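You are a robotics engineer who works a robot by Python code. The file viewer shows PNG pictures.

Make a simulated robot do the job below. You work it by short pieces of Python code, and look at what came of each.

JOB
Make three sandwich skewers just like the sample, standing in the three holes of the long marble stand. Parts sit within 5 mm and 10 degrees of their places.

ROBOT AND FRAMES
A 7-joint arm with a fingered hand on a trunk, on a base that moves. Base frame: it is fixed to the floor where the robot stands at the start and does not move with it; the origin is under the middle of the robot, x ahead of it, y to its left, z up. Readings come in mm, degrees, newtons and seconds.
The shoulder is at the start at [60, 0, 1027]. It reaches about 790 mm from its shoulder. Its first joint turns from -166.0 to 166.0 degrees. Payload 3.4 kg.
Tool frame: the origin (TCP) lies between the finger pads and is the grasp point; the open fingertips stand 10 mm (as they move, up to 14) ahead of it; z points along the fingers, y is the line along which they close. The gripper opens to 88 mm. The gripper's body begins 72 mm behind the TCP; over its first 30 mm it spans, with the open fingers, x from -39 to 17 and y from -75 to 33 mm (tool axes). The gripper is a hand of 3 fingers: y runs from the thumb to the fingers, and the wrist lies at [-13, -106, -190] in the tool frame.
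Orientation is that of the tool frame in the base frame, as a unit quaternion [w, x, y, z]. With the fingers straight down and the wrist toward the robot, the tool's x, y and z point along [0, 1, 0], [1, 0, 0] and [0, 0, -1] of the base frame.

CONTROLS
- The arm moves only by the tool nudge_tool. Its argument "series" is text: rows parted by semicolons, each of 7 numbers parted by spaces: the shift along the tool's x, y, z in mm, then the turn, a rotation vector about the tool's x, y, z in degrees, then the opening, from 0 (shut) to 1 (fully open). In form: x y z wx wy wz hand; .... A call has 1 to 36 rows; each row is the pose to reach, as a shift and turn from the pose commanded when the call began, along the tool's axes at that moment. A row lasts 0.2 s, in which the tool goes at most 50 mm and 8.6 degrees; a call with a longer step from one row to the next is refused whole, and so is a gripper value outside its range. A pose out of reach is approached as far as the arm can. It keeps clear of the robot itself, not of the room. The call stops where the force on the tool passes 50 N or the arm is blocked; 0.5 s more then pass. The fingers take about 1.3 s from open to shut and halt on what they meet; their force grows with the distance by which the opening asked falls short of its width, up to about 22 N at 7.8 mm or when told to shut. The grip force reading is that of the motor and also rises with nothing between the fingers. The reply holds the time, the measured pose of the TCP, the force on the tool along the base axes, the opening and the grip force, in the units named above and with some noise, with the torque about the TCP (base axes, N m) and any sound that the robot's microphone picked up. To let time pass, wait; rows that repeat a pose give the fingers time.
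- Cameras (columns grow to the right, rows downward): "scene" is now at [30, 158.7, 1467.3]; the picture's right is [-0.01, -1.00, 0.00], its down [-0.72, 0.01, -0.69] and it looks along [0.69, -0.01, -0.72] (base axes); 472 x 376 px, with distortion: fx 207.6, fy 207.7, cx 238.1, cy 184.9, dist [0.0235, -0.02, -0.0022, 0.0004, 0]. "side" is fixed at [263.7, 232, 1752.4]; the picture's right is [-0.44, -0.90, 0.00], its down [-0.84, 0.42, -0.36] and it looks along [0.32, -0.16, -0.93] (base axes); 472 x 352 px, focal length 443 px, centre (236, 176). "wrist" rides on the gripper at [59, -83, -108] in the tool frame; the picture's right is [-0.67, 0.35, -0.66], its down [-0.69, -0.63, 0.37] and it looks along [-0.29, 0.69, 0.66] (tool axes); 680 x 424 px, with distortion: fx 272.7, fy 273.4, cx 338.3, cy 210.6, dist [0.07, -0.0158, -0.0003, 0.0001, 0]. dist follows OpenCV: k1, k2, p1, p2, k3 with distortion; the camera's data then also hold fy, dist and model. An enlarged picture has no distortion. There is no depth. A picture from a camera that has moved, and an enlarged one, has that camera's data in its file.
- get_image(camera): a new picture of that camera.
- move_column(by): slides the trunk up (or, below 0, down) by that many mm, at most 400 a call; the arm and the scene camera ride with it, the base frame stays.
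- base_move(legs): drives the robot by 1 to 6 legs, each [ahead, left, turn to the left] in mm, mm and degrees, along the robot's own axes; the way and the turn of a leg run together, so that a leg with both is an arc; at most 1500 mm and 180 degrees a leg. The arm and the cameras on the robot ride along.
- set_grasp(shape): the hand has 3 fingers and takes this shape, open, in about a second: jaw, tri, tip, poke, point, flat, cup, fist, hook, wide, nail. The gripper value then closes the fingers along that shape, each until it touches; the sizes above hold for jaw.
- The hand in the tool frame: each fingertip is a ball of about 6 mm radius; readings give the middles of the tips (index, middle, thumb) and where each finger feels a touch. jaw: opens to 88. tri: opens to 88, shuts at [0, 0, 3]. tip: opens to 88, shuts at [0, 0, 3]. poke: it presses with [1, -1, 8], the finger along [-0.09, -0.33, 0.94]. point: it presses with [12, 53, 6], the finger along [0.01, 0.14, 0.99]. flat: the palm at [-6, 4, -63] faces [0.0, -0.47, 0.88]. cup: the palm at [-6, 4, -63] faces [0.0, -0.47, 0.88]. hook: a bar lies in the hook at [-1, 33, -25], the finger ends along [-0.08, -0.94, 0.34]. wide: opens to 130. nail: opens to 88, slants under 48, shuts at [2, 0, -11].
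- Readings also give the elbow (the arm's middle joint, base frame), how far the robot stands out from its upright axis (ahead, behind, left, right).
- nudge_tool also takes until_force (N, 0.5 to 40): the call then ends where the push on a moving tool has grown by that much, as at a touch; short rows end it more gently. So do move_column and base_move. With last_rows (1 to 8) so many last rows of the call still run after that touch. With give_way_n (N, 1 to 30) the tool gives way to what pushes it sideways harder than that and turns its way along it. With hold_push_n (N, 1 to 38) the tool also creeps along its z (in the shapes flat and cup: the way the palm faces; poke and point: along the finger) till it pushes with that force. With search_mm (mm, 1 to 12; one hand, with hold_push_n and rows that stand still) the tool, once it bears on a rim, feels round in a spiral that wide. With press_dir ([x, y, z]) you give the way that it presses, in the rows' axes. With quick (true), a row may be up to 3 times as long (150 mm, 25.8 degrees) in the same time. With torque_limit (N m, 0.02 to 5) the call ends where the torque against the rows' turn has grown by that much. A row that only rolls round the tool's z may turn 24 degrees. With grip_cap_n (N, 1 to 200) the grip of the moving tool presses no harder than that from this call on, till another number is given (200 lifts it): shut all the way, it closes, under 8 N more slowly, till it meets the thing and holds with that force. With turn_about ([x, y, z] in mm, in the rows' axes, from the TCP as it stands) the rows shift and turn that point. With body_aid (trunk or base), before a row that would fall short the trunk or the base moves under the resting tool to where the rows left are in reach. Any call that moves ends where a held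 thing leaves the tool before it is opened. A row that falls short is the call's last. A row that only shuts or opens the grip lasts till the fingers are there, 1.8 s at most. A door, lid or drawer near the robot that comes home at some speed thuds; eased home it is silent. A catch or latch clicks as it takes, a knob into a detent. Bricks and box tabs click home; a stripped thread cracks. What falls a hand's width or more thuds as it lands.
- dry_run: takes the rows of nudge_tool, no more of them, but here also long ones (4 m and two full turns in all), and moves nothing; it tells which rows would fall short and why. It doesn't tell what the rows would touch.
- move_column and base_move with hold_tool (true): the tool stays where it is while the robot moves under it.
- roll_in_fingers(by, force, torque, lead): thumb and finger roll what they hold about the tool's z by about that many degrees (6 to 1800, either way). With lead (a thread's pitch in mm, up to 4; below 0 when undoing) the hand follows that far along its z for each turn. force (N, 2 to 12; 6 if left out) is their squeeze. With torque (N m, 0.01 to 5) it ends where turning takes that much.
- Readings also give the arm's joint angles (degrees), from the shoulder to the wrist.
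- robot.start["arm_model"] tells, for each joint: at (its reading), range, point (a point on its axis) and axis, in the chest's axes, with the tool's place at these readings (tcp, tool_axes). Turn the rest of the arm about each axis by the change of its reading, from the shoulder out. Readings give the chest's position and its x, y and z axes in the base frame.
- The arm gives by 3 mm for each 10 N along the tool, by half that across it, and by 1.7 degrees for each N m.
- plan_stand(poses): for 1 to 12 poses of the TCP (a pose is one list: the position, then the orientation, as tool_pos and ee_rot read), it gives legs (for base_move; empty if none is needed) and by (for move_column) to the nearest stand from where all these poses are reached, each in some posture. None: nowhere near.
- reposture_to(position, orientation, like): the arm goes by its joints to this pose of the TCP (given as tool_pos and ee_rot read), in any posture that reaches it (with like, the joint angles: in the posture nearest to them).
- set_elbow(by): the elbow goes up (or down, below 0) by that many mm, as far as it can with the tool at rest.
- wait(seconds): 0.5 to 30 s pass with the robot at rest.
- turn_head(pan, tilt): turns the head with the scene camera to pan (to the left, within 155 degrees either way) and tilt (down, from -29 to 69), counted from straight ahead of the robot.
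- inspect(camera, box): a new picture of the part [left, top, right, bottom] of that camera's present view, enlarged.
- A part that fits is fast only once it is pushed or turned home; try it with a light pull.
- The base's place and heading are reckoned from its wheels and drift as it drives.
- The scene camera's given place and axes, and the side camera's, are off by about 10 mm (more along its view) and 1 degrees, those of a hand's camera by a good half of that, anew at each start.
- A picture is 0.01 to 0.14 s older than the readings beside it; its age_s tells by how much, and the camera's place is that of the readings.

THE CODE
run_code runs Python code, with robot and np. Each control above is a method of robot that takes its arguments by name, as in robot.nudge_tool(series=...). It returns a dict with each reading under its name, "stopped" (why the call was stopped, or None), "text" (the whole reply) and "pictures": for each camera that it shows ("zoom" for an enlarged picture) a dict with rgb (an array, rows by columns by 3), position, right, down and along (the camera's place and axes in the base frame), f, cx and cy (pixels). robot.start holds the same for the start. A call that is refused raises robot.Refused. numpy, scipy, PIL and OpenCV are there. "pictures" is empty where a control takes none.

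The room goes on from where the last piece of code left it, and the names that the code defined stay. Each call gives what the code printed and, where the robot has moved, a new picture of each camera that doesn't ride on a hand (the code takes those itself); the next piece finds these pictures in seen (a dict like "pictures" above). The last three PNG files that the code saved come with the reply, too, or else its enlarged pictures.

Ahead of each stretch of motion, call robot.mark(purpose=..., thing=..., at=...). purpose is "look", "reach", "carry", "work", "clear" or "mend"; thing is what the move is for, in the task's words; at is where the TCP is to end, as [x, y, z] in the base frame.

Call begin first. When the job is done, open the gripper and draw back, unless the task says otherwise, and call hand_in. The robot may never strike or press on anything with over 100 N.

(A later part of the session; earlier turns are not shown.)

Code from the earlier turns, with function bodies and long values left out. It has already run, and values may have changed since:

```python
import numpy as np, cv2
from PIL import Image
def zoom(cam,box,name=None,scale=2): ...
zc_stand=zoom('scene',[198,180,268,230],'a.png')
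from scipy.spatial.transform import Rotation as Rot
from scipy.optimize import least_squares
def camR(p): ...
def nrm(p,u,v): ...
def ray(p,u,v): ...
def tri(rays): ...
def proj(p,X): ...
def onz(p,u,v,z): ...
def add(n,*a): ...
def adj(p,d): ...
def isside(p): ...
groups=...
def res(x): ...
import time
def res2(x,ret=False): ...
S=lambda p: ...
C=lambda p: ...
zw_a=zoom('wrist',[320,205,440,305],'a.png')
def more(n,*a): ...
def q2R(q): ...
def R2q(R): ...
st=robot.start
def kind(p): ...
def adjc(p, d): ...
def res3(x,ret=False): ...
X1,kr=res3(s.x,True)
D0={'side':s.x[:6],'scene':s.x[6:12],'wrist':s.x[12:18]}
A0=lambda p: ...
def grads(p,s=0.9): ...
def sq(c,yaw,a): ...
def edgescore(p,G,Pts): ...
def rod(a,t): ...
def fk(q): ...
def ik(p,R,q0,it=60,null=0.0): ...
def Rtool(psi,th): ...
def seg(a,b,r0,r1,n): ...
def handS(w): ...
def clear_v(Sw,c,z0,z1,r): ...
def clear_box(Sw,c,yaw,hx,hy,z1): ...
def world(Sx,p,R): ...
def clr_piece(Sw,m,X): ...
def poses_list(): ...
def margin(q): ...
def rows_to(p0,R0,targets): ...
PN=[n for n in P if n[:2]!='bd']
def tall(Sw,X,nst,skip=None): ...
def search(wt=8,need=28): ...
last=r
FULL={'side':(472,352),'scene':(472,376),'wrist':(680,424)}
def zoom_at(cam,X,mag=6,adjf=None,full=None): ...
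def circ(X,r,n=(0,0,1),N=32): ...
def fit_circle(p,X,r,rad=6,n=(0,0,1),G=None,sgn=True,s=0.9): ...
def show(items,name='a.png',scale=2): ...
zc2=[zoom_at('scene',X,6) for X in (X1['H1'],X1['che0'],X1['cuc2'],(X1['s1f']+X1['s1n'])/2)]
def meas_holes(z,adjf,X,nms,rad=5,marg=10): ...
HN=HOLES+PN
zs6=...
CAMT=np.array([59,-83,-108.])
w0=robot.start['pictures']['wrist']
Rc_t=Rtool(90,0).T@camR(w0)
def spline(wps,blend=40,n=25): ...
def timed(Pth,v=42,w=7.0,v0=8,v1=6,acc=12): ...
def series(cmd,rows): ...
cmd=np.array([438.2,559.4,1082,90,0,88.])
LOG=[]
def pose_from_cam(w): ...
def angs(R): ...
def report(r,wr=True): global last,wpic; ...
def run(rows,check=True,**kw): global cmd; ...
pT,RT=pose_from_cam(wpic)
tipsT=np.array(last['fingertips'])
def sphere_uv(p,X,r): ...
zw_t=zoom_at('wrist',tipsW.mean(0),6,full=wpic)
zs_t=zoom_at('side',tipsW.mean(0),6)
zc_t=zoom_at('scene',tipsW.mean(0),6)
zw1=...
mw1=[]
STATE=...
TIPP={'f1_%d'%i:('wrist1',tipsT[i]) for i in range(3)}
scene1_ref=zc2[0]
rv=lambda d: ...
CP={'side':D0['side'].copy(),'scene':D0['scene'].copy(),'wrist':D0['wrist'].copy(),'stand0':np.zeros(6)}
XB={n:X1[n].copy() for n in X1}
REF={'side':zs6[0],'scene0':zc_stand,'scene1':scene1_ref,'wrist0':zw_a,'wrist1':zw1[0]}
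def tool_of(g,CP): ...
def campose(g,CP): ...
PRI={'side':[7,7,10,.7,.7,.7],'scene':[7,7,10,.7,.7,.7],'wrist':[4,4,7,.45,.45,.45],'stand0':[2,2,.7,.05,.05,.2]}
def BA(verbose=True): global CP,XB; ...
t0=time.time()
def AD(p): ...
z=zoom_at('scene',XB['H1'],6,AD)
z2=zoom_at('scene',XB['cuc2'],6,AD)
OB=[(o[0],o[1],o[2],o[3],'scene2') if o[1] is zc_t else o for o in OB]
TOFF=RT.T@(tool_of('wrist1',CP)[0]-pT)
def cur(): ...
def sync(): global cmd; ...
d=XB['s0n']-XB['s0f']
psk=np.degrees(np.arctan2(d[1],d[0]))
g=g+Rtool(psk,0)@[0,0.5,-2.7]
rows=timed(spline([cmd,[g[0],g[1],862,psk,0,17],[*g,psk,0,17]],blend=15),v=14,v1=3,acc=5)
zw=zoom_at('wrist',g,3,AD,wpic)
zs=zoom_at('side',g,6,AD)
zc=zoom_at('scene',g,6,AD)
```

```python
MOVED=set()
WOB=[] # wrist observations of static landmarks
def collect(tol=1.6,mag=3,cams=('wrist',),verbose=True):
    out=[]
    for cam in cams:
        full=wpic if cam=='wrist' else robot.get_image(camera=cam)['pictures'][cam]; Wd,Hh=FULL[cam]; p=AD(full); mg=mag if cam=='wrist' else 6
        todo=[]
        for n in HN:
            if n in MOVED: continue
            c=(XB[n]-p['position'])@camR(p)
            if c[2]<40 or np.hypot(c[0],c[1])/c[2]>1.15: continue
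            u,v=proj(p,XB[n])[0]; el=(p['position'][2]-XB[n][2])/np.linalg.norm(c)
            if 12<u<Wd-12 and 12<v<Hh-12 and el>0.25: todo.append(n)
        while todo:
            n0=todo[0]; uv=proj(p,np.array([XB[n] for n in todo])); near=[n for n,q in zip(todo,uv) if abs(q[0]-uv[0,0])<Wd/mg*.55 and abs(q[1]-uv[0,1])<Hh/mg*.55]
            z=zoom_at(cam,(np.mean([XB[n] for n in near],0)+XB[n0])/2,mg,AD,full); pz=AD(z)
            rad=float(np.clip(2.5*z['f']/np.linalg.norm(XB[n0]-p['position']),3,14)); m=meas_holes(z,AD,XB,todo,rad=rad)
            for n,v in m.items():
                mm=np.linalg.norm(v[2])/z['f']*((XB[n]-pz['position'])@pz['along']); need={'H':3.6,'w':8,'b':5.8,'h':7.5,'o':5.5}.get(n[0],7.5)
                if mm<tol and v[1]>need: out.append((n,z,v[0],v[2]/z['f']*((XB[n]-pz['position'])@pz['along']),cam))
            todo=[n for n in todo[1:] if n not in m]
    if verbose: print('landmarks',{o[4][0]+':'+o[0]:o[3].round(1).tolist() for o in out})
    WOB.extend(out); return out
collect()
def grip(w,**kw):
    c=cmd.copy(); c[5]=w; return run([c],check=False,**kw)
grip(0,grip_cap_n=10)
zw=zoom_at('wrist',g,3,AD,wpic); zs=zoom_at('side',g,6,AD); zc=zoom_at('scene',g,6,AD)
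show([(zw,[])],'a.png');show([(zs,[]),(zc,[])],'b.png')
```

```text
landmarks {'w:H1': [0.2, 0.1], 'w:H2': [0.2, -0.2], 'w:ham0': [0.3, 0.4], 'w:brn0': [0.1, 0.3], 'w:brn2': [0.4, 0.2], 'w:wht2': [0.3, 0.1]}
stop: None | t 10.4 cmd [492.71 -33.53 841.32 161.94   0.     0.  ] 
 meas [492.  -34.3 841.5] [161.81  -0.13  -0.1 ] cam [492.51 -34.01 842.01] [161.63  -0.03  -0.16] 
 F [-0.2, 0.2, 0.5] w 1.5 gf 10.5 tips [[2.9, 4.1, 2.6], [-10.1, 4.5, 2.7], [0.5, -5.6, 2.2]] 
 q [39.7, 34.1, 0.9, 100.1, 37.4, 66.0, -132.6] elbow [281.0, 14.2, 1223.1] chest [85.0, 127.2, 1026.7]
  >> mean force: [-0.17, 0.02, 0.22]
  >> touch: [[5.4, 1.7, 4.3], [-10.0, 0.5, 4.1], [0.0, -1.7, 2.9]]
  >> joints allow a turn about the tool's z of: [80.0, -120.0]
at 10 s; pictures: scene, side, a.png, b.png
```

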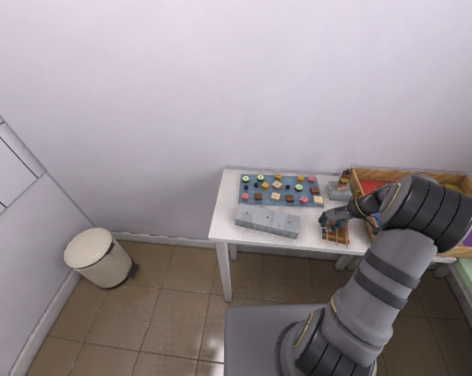

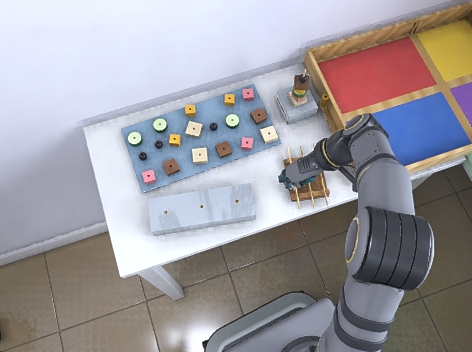

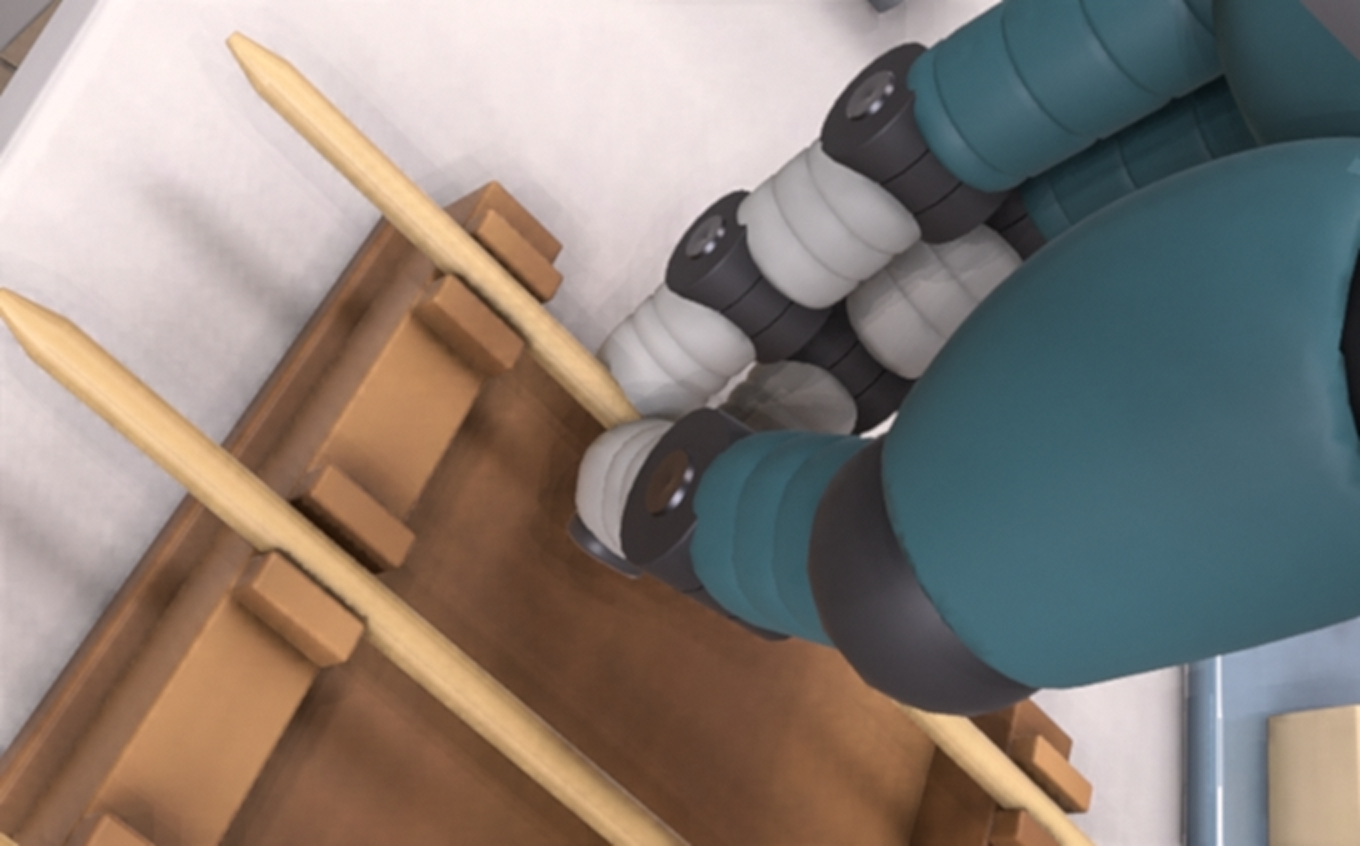

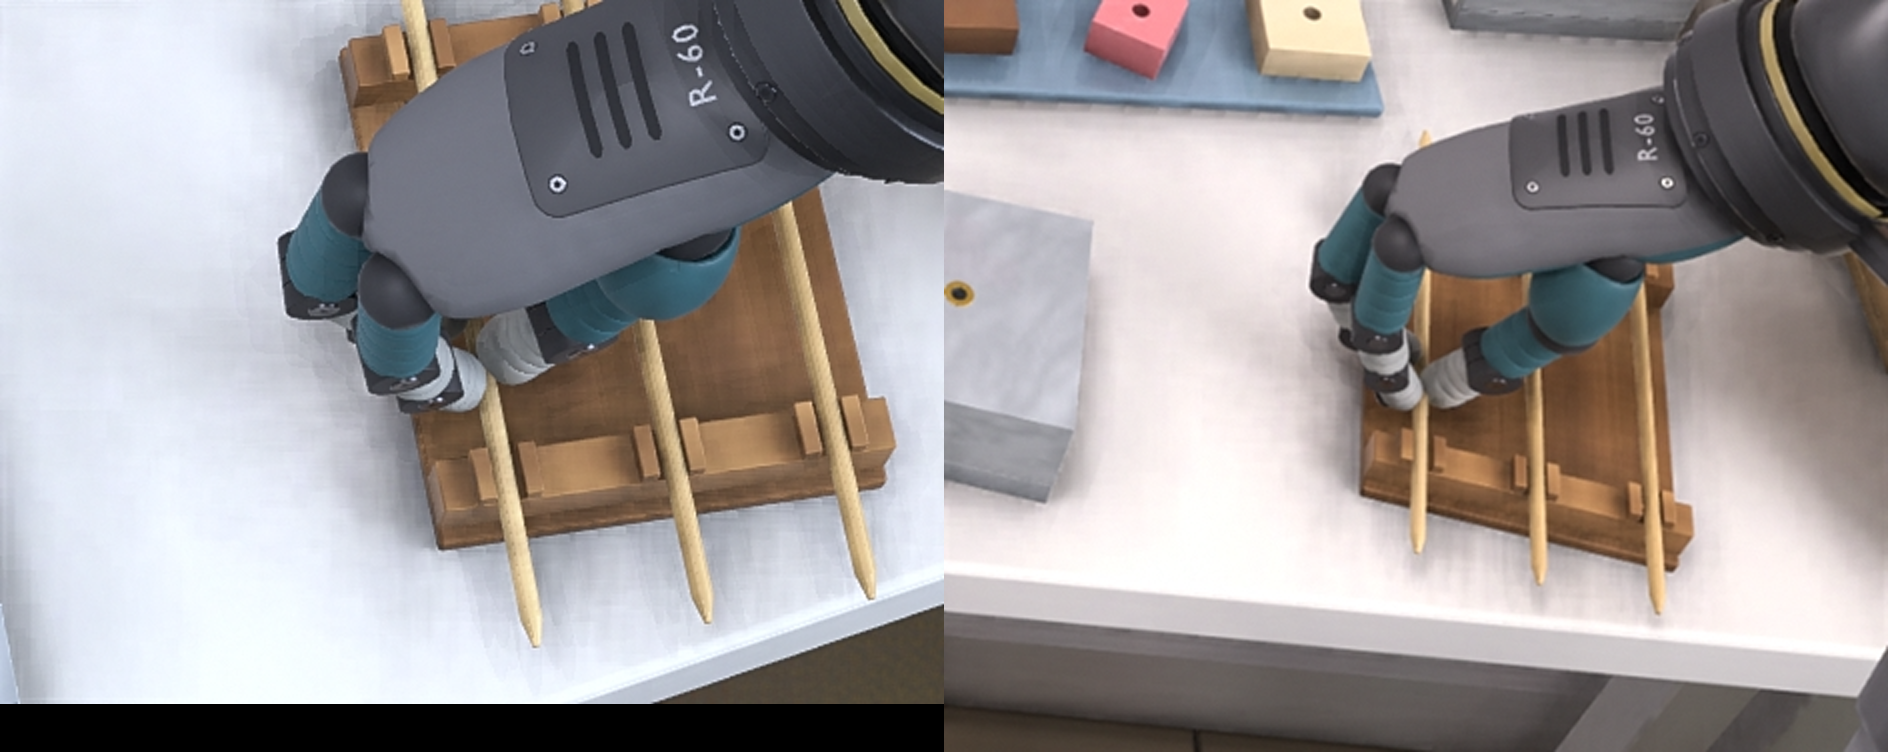

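```python
STAND_C=np.r_[XB['H1'][:2],861];STAND_YAW=-17.0
STACK={} # hole -> top of stack
def obstacles(Sw,skip=None):
    c={'sample':min(clear_v(Sw,XB['sa_tip'],0,982,4),clear_v(Sw,XB['sa_oli'],0,957,11),clear_v(Sw,XB['sa_oli'],0,938,22),clear_box(Sw,np.array([668,-135.]),-6.4,36,36,861)),
       'stand':clear_box(Sw,STAND_C,STAND_YAW,35,112,861),'table':clear_box(Sw,np.array([612,-30.]),-6.4,182,410,821),'rack':clear_box(Sw,np.array([502,-69.]),-18,76,43,842),
       'tray':clear_box(Sw,np.array([570,-440.]),-7,180,255,885),'wall':((np.array([845,330])-Sw[:,:2])@np.array([0.991,-0.134])-Sw[:,3]).min()}
    for h,top in STACK.items():
        if h!=skip: c[h]=min(clear_v(Sw,XB[h],0,982,4),clear_v(Sw,XB[h],0,top,22) if top>862 else 999)
    return c
def check(rows,extra=None,skip=None,pieces=None,verbose=True):
    q=np.array(last['joint angles'],float); ch=np.array(last['chest position']); worst={}; qs=[]; prev=cmd
    for i,r in enumerate(rows):
        for t in(0.5,1):
            x=prev+(r-prev)*t; R=Rtool(x[3],x[4]); q,e=ik(x[:3]-ch,R,q,it=12); pts=fk(q)[2]+ch
            Sw=world(handS(max(x[5],last['width'] if x[5]==0 else 0)),x[:3],R); Sw=np.vstack([Sw,np.array(seg(pts[5],pts[3],42,55,9))])
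            for tag,S_ in(('hand',Sw),('held',None if extra is None else world(extra,x[:3],R))):
                if S_ is None: continue
                c=obstacles(S_,skip)
                if pieces is not None: c['pieces']=min([clr_piece(S_,m,XB) for m in PN if m not in MOVED and m!=pieces]+[999])
                for k,v in c.items():
                    if v<worst.get((tag,k),(999,))[0]: worst[tag,k]=(round(v),i)
        qs.append(np.r_[q,e]); prev=r
    if verbose: print('n',len(rows),'clear',{k:v for k,v in worst.items() if v[0]<60},'\n q_end',np.round(qs[-1]),'min margin',np.min([margin(a[:7]) for a in qs],0).round(),'max e',np.max(qs,0)[7].round(1))
    return worst
SKW=np.array(seg([-95,0,3],[56,0,3],2,2,16))
sync(); H=XB['H0']; PSI_I=95
tgt=H+[0,0,95+16]-Rtool(PSI_I,90)@[0,-0.5,3]
c=cmd
rows=timed(spline([c,[c[0],c[1],885,c[3],0,0],[515,110,985,118,40,0],[*tgt[:2],tgt[2]+18,PSI_I,90,0],[*tgt,PSI_I,90,0]],blend=[22,120,14]),v=38,w=7,v0=6,acc=8)
check(rows,SKW,pieces=''); print(rows.round(0)); print(robot.dry_run(series=series(cmd,rows))['text'])
```

```text
n 23 clear {('hand', 'stand'): (51, 22), ('hand', 'table'): (15, 0), ('hand', 'rack'): (-6, 0), ('held', 'stand'): (14, 22), ('held', 'table'): (19, 0), ('held', 'rack'): (-2, 0), ('held', 'pieces'): (28, 0)} 
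 q_end [ 28.  34.  14. 122. 101.  77. -68.   0.] min margin [124.  84. 133.  25.  63.  38.  40.] max e 0.0
[[492. -34. 849. 162.   0.   0.]
 [492. -34. 863. 162.   0.   0.]
 [492. -29. 883. 160.   1.   0.]
 [495. -16. 897. 157.   5.   0.]
 [497.  -0. 908. 152.   9.   0.]
 [500.  16. 920. 147.  14.   0.]
 [502.  32. 931. 142.  18.   0.]
 [505.  49. 942. 137.  23.   0.]
 [508.  65. 952. 132.  28.   0.]
 [511.  82. 961. 127.  33.   0.]
 [515.  98. 969. 123.  38.   0.]
 [519. 114. 975. 119.  43.   0.]
 [523. 131. 981. 115.  49.   0.]
 [527. 147. 984. 112.  55.   0.]
 [532. 163. 987. 109.  61.   0.]
 [537. 179. 988. 106.  67.   0.]
 [542. 194. 988. 103.  73.   0.]
 [546. 208. 989. 100.  78.   0.]
 [550. 219. 989.  98.  83.   0.]
 [552. 228. 989.  97.  86.   0.]
 [555. 235. 986.  96.  89.   0.]
 [556. 238. 977.  95.  90.   0.]
 [556. 238. 972.  95.  90.   0.]]
every row is in reach
fingertips at the last pose, as now bent (base frame): [[561.0, 242.0, 975.0], [561.0, 242.0, 961.0], [550.0, 240.0, 971.0]]
at 10 s; pictures: scene, side
```

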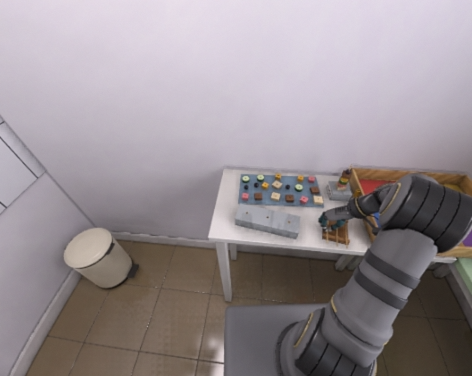

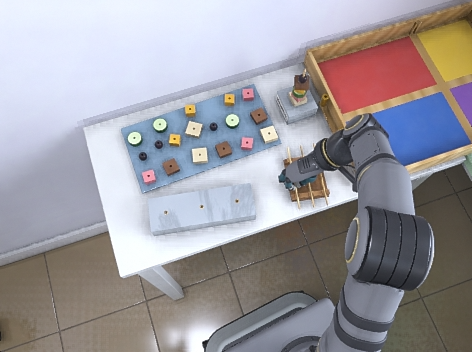

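```python
robot.mark(purpose='carry',thing='skewer',at=[float(tgt[0]),float(tgt[1]),926.])
run(rows)
p,R=cur(); lo=p+R@[-95,-.5,3]; hi=p+R@[56,-.5,3]; print(lo,hi)
zw=zoom_at('wrist',(lo+H)/2,4,AD,wpic); zs=zoom_at('side',(lo+hi)/2,6,AD); zc=zoom_at('scene',(H+hi)/2,6,AD)
show([(zw,[proj(AD(zw),lo),proj(AD(zw),H)])],'a.png');show([(z,[proj(AD(z),x) for x in(lo,hi,H)]) for z in(zs,zc)],'b.png')
```

```text
stop: None | t 15.6 cmd [555.64 238.3  971.79  95.    90.     0.  ] 
 meas [554.3 239.7 971.1] [95.1  89.94  0.17] cam [554.98 238.61 970.96] [95.18 90.06 -0.03] 
 F [-0.3, -0.4, -0.5] w 0.1 gf 9.9 tips [[5.1, 3.0, 2.3], [-8.4, 2.3, 2.9], [0.1, -2.9, 1.1]] 
 q [28.6, 34.3, 14.4, 121.8, 100.8, 76.6, -67.7] elbow [301.5, 52.7, 1223.1] chest [85.2, 127.5, 1026.7]
  >> joints allow a turn about the tool's z of: [180.0, -170.0]
  >> heard: thud
[553.72 241.45 876.7 ] [ 553.81  241.31 1027.7 ]
at 16 s; pictures: scene, side, a.png, b.png
```

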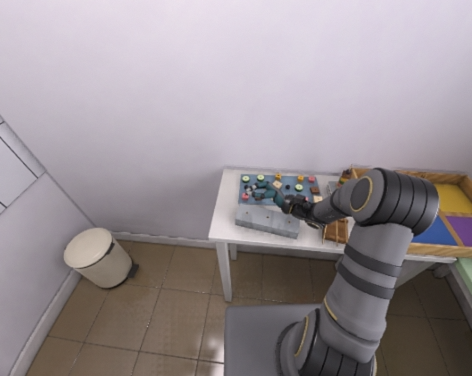

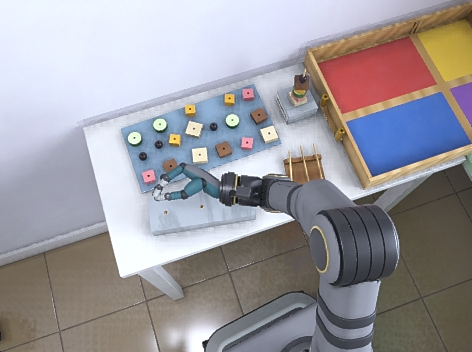

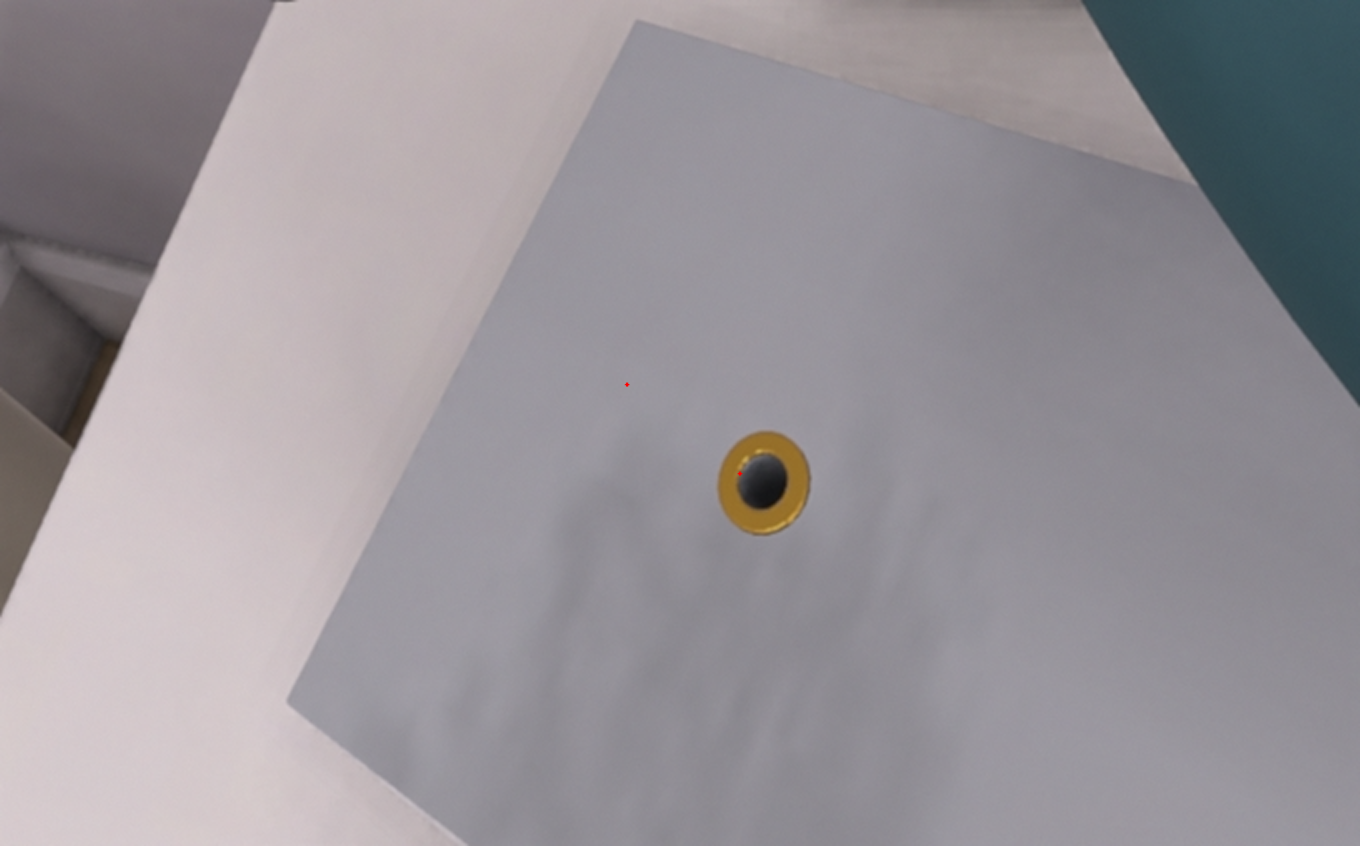

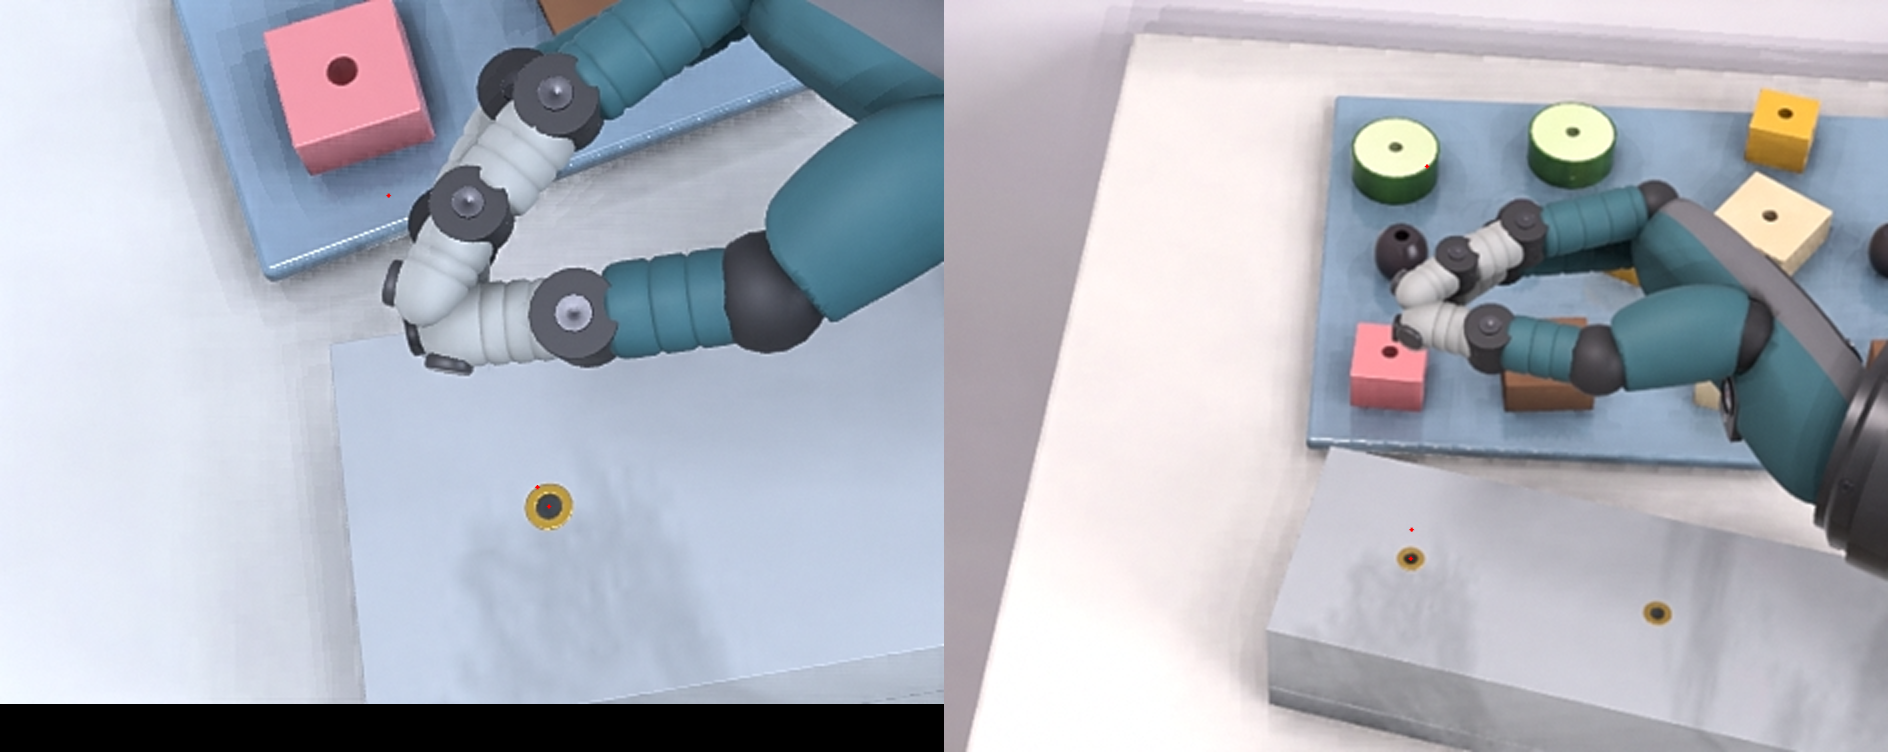

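```python
za=zoom('side',[265,130,345,215],'a.png')
zb=zoom('side',[60,60,400,352],'b.png',3)
zc_=zoom('scene',[190,130,400,330],'c.png',3)
print(last['text'])
```

```text
time_s: 15.6
tool_pos: [554.3, 239.7, 971.1]
ee_rot: [-0.521, 0.477, 0.523, 0.478]
wrist_force: [-0.3, -0.4, -0.5]
moment: [0.0, -0.01, -0.01]
width: 0.1
gripper_force: 9.9
shape: jaw
fingertips: [[5.1, 3.0, 2.3], [-8.4, 2.3, 2.9], [0.1, -2.9, 1.1]]
joint angles: [28.6, 34.3, 14.4, 121.8, 100.8, 76.6, -67.7]
elbow: [301.5, 52.7, 1223.1]
joints allow a turn about the tool's z of: [180.0, -170.0]
trunk travel left (down, up): [-500.0, 90.0]
robot x, y, heading: [82.1, 125.8, 0.3]
stands out: [512.0, 263.0, 279.0, 278.0]
chest position: [85.2, 127.5, 1026.7]
chest axes: [[1.0, -0.0003, 0.0002], [0.0003, 1.0, -0.0003], [-0.0002, 0.0003, 1.0]]
head pan, tilt: [-0.8, 46.0]
heard: thud
at 16 s; pictures: a.png, b.png, c.png
```

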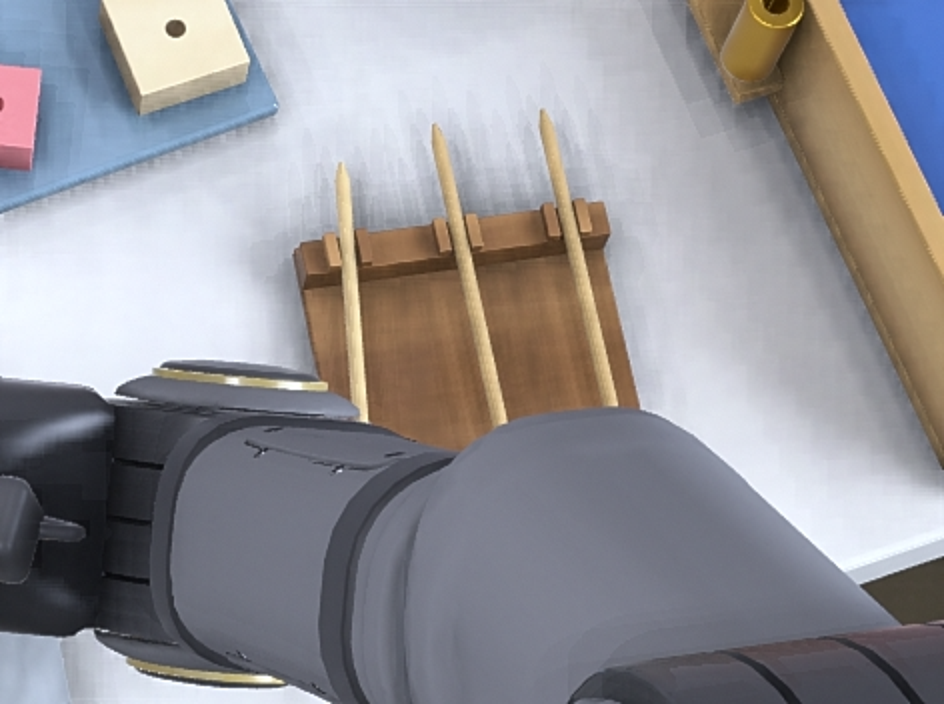

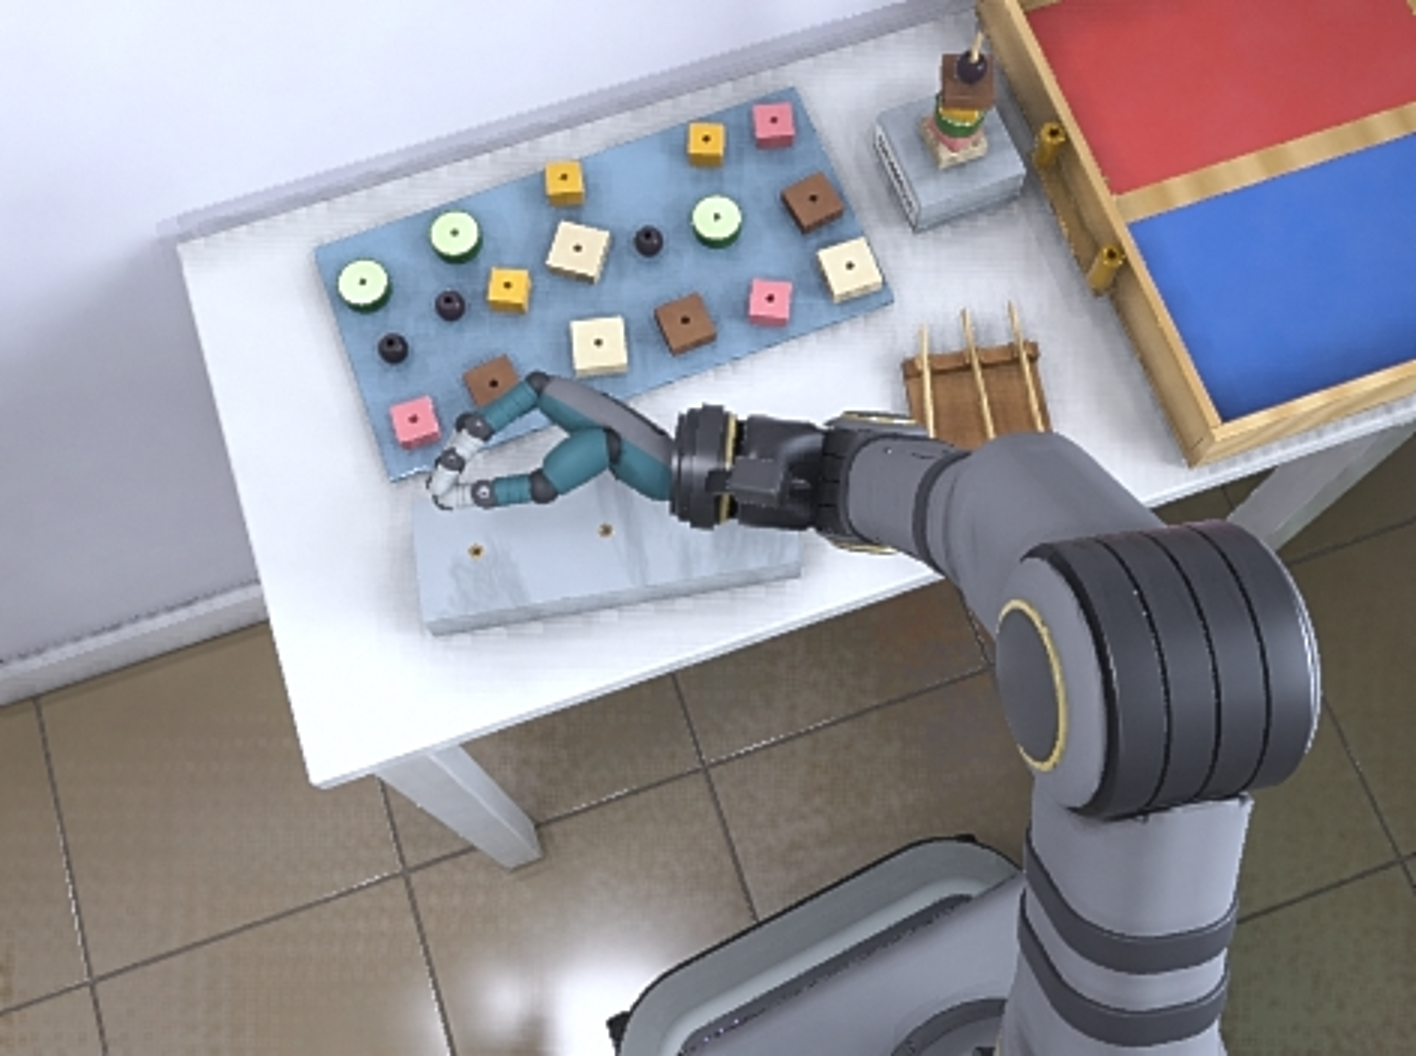

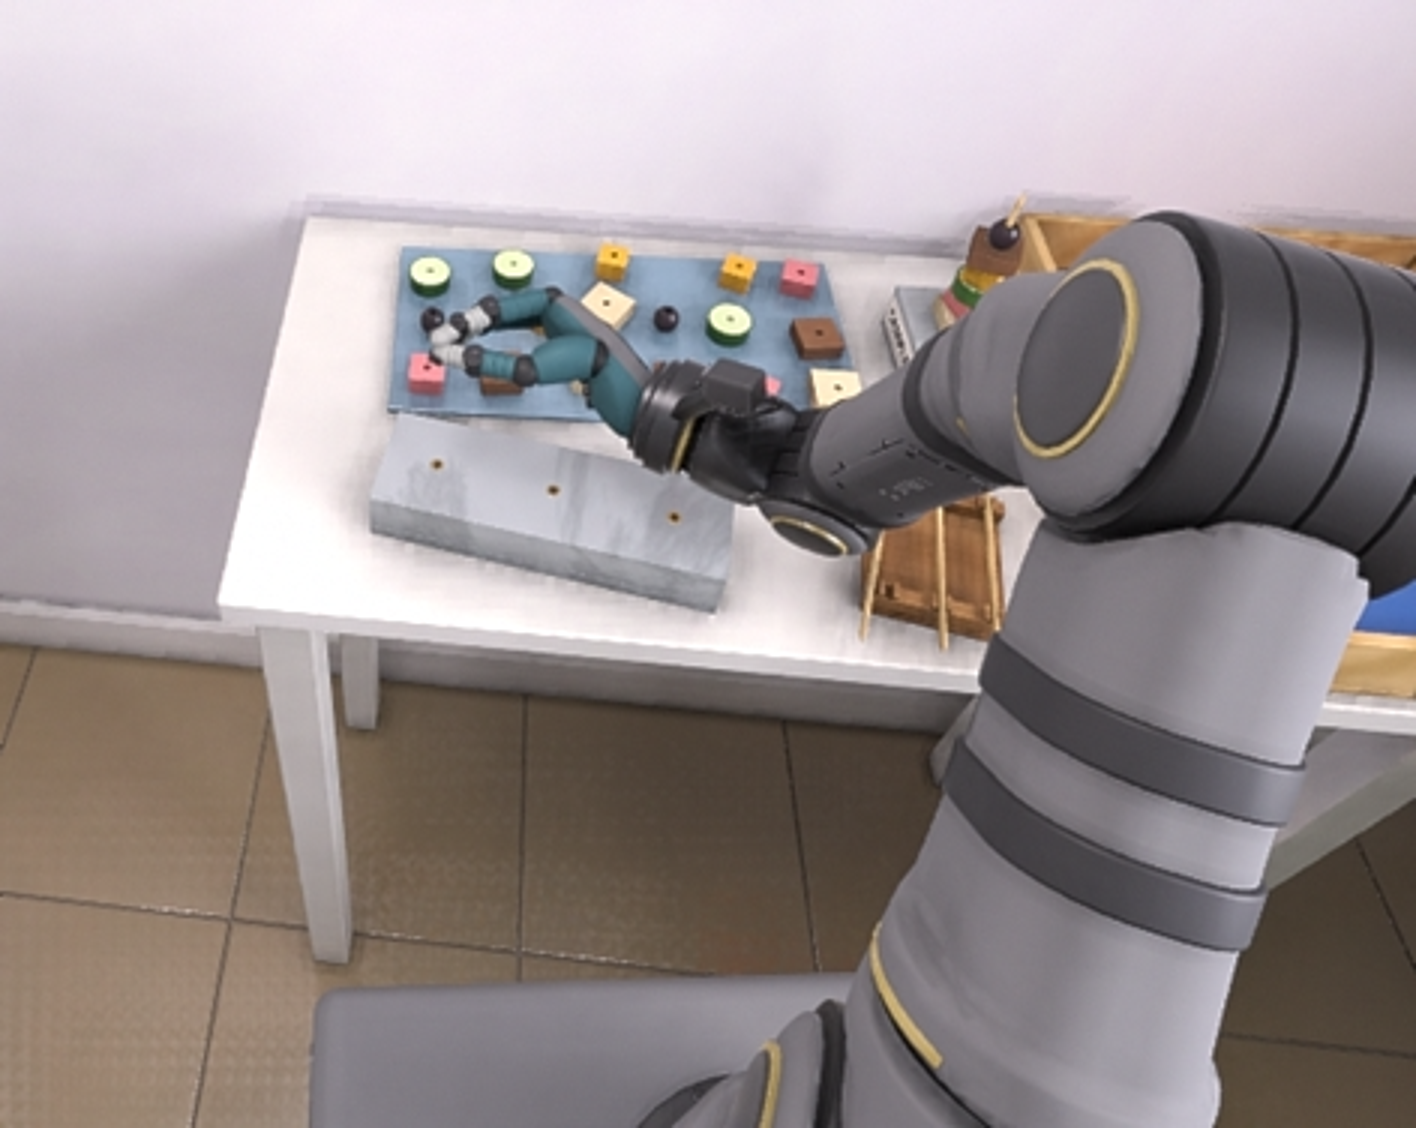

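```python
p,R=cur()
zs=zoom_at('side',p,12,AD); zc=zoom_at('scene',XB['s0n']*.7+XB['s0f']*.3,10,AD); zw=zoom_at('wrist',p,6,AD,wpic)
show([(zs,[sphere_uv(AD(zs),p+R@np.array(t),6) for t in last['fingertips']]),(zc,[])],'a.png'); show([(zw,[sphere_uv(AD(zw),p+R@np.array(t),6) for t in last['fingertips']])],'b.png')
o=collect(tol=3.5,cams=('wrist','scene','side'))
Image.fromarray(wpic['rgb']).resize((1360,848),Image.BICUBIC).save('c.png')
```

```text
landmarks {'w:H0': [1.9, 0.7], 'w:cuc1': [2.1, 0.1], 'w:che0': [1.8, 0.3], 's:H0': [0.1, -0.0], 's:H1': [0.0, 0.1], 's:H2': [-0.2, -0.1], 's:cuc0': [0.0, 0.0], 's:cuc1': [0.0, 0.0], 's:che1': [-0.0, 0.0], 's:ham0': [-0.0, 0.0], 's:oli0': [-0.0, 0.0], 's:oli2': [0.0, -0.0], 's:wht1': [0.0, 0.0], 's:cuc2': [-0.0, -0.0], 's:che2': [-0.0, 0.1], 's:ham2': [-0.0, -0.0], 's:brn2': [0.1, 0.0], 's:wht2': [0.0, 0.0], 's:che0': [-0.0, 0.0], 's:oli1': [0.1, 0.0], 's:brn0': [-0.0, -0.1], 's:ham1': [0.0, -0.0], 's:brn1': [0.0, -0.0], 's:wht0': [0.0, 0.0]}
at 16 s; pictures: a.png, b.png, c.png
```

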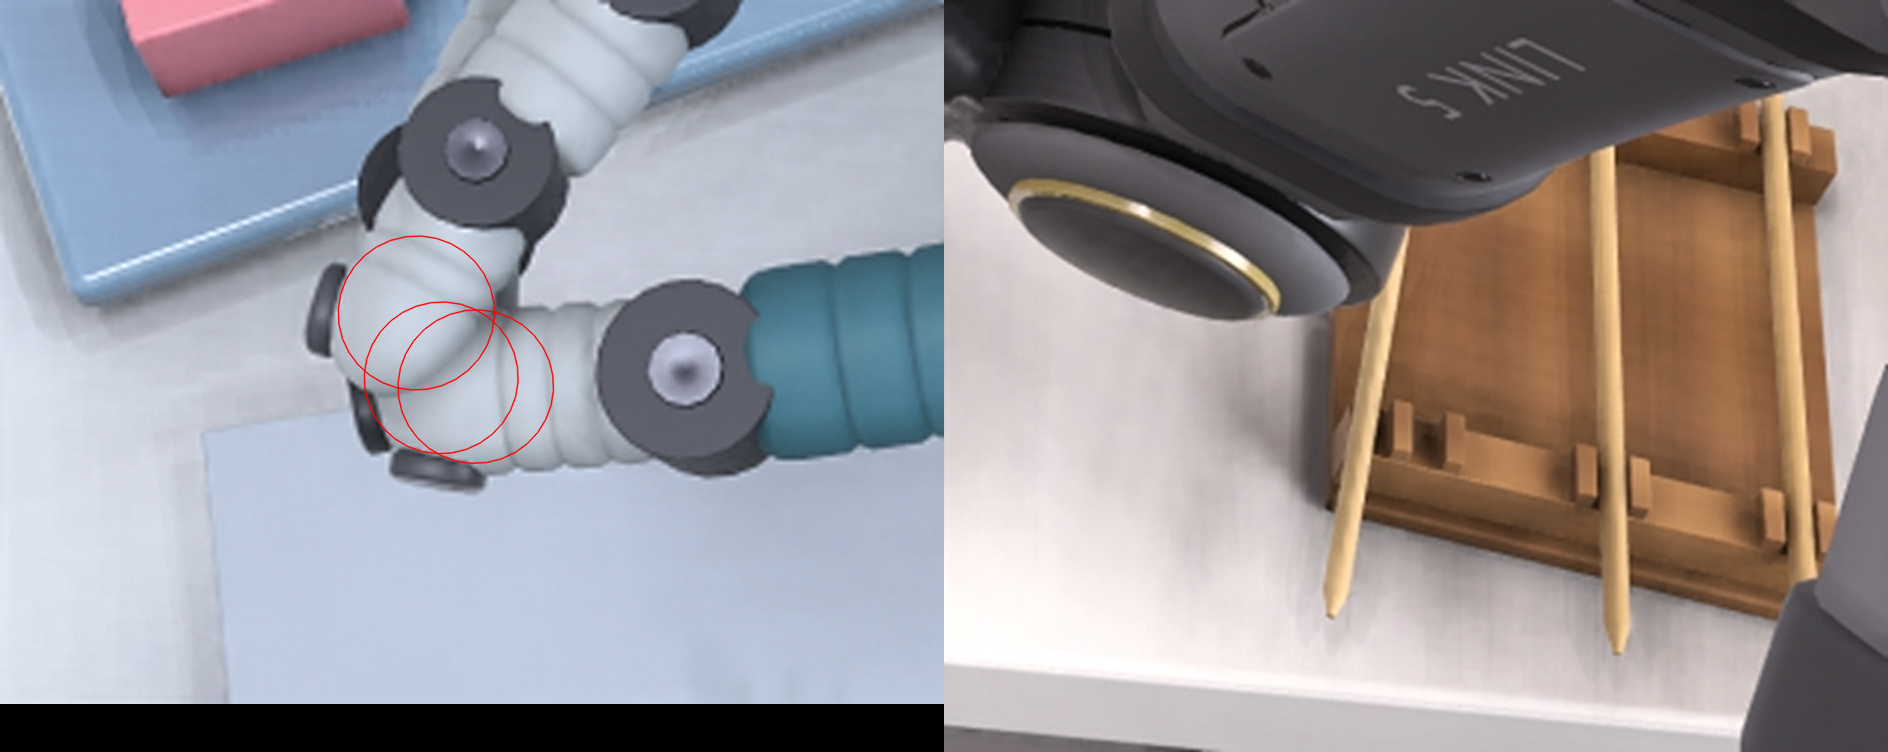

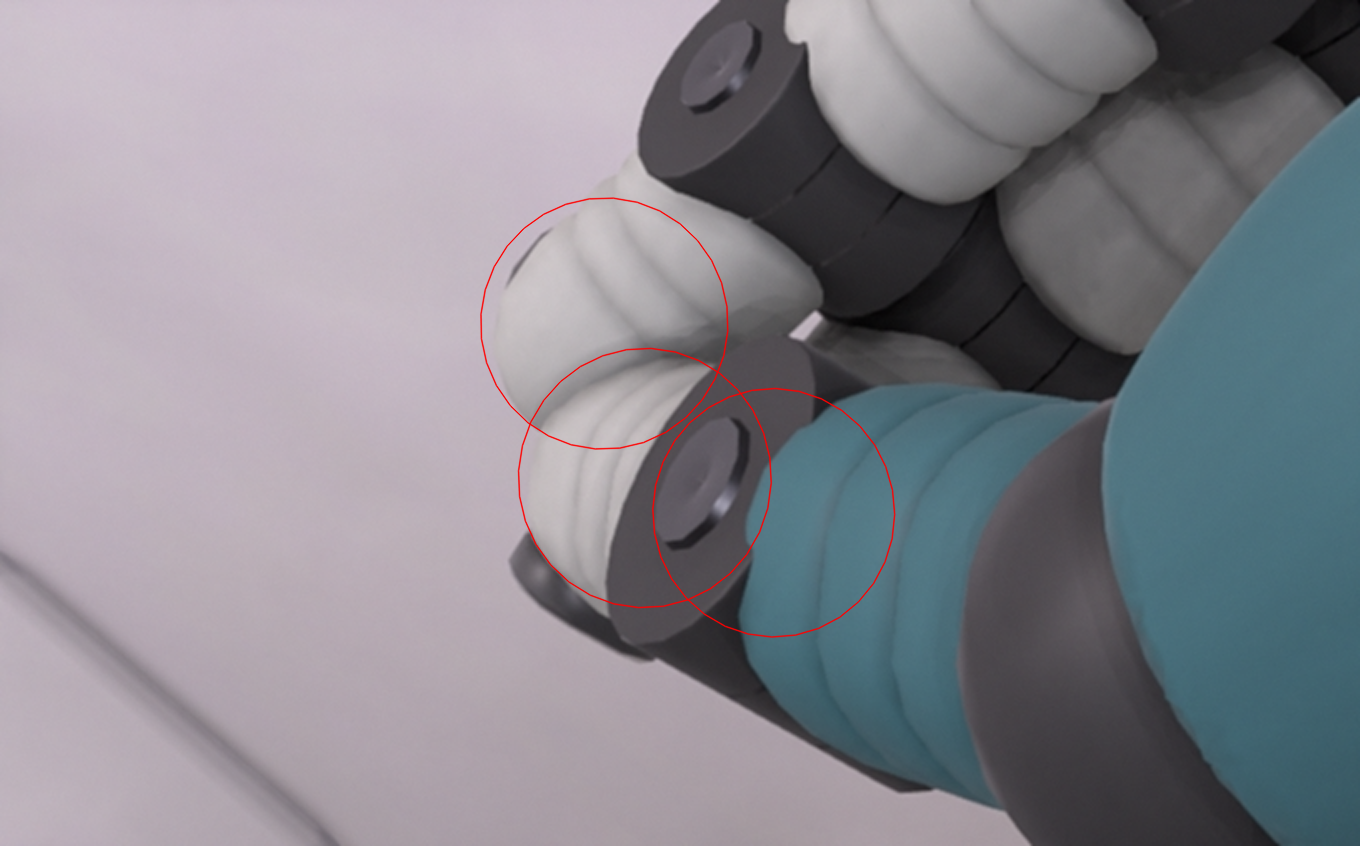

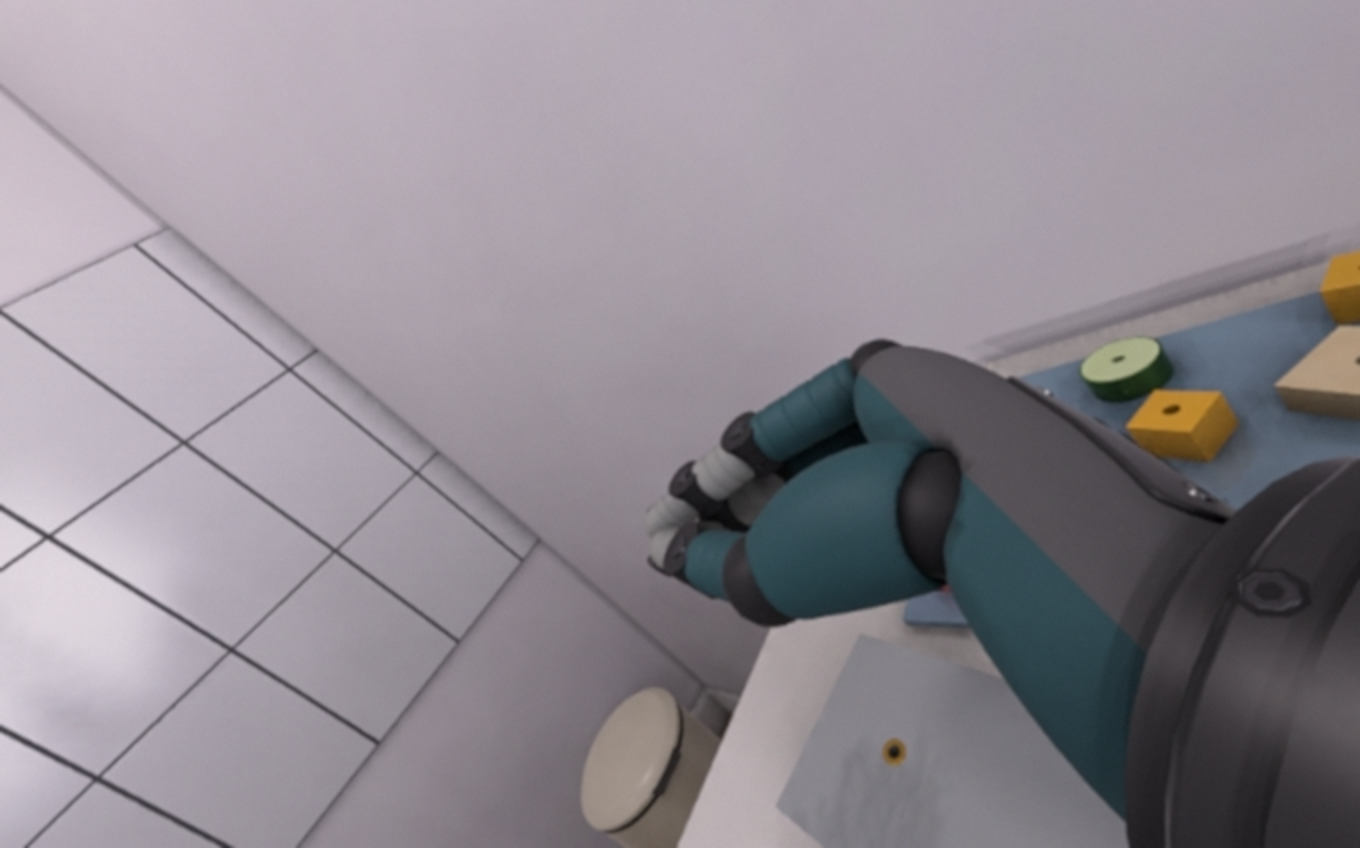

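```python
def BA2(verbose=True,tipobs=()):
    global CP,XB,TOFF
    ALL=[(o[0],o[1],o[2],o[3],o[4] in('scene0','wrist0')) for o in OB if not o[0].startswith('f')]+[(o[0],o[1],o[2],(0.6 if o[0][:3]=='oli' else 0.3)*(1.5 if o[4]=='wrist' else 1),False) for o in WOB]
    pn=sorted({o[0] for o in ALL});pi={n:i for i,n in enumerate(pn)}; ck=['side','scene','wrist','stand0']
    ip=np.array([pi[o[0]] for o in ALL]);ik_=np.array([ck.index(kind(o[1])) for o in ALL]);s0=np.array([o[4] for o in ALL])
    xy=np.array([nrm(o[1],*o[2])[:2] for o in ALL]);wt=np.array([o[1]['f']/o[3] for o in ALL])[:,None]
    Pn=np.array([o[1]['position'] for o in ALL]);Rn=np.array([camR(o[1]) for o in ALL])
    TP=[] # fingertips: picture, uv, world point from that state's pose, sigma mm
    for o in OB:
        if o[0].startswith('f'): TP.append((o[1],o[2],STATE['wrist1'][0],STATE['wrist1'][1],TIPP[o[0]][1]))
    TP+=list(tipobs)
    tk=np.array([ck.index(kind(t[0])) for t in TP]);txy=np.array([nrm(t[0],*t[1])[:2] for t in TP]);tP=np.array([t[0]['position'] for t in TP]);tR=np.array([camR(t[0]) for t in TP]);tp=np.array([t[2]+t[3]@t[4] for t in TP]);tRt=np.array([t[3] for t in TP])
    offs=np.array([R.T@(np.array(r['tool_pos'])-p) for c,r,p,R in LOG])
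    grp=[[pi[n] for n in g if n in pi] for g in groups]; gsig=[0.6 if g[0][:2] in('H0','st','bd','rk','sa') else 0.3 for g in groups]
    def cam(C_,k,Pn,Rn,X):
        D=np.array([C_[a][:3] for a in ck[:3]]);Q=np.array([rv(C_[a][3:]) for a in ck[:3]])
        return np.einsum('ni,nij->nj',np.einsum('ni,nij->nj',X-Pn,Rn)-D[k],Q[k])
    def f(x,parts=False):
        C_={k:x[6*i:6*i+6] for i,k in enumerate(ck)};to=x[24:27];X=x[27:].reshape(-1,3); Y=X[ip].copy()
        d=C_['stand0'];c0=np.array([0,0,1000.]);Y[s0]=(Y[s0]-d[:3]-c0)@rv(d[3:])+c0
        c=cam(C_,ik_,Pn,Rn,Y); e=(c[:,:2]/c[:,2:]-xy)*wt
        ct=cam(C_,tk,tP,tR,tp+tRt@to); et=(ct[:,:2]-txy*ct[:,2:])/0.7
        r=[e.ravel(),et.ravel(),((offs-to)/0.8).ravel(),to/0.5]+[C_[k]/PRI[k] for k in ck]+[(X[g,2]-X[g,2].mean())/s_ for g,s_ in zip(grp,gsig)]
        return (e,et) if parts else np.concatenate(r)
    x0=np.r_[np.concatenate([CP[k] for k in ck]),TOFF,np.array([XB[n] for n in pn]).ravel()]
    s=least_squares(f,x0,loss='soft_l1',x_scale='jac',max_nfev=60); x=s.x; CP={k:x[6*i:6*i+6] for i,k in enumerate(ck)};TOFF=x[24:27];XB.update(dict(zip(pn,x[27:].reshape(-1,3)))); e,et=f(x,True)
    if verbose:
        print('cost',round(s.cost,1),len(ALL),{k:round(float(np.sqrt((e[ik_==i]**2).mean())),2) for i,k in enumerate(ck[:3])},'tips rms',np.sqrt((et**2).mean()).round(2)); print(CP,TOFF)
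        print('bad',[(o[0],kind(o[1]),ee.round(1).tolist()) for o,ee in zip(ALL,e) if np.abs(ee).max()>3.5])
        print({n:XB[n].round(1).tolist() for n in('H0','H1','H2','ham2','cuc0','s1n')})
WOB=[o for o in WOB if o[4]=='wrist']
BA2()
zr=zoom_at('side',XB['s0f'],8,AD); zq=zoom_at('scene',XB['s0n'],8,AD)
show([(zr,[proj(AD(zr),XB[n]) for n in('s0f','s1f','s2f')]),(zq,[proj(AD(zq),XB[n]) for n in('s0n','s1n','s2n')])],'a.png')
```

```text
cost 68.7 232 {'side': 0.38, 'scene': 0.5, 'wrist': 0.91} tips rms 0.69
{'side': array([ 3.7 , -4.16,  2.92, -0.46,  0.27, -0.09]), 'scene': array([ 6.02,  5.97, -5.08,  0.13, -0.09,  0.56]), 'wrist': array([ -3.67,  -3.61, -11.61,   0.59,  -0.02,  -0.51]), 'stand0': array([ 0.06, -1.  , -0.21, -0.  , -0.02,  0.01])} [ 0.36 -0.1   0.41]
bad [('H2', 'wrist', [1.9, 4.3])]
{'H0': [555.3, 241.0, 859.6], 'H1': [533.4, 169.1, 859.8], 'H2': [511.6, 97.3, 859.9], 'ham2': [743.1, -47.3, 841.3], 'cuc0': [754.4, 236.0, 839.6], 's1n': [430.6, -46.2, 837.9]}
at 16 s; pictures: a.png
```

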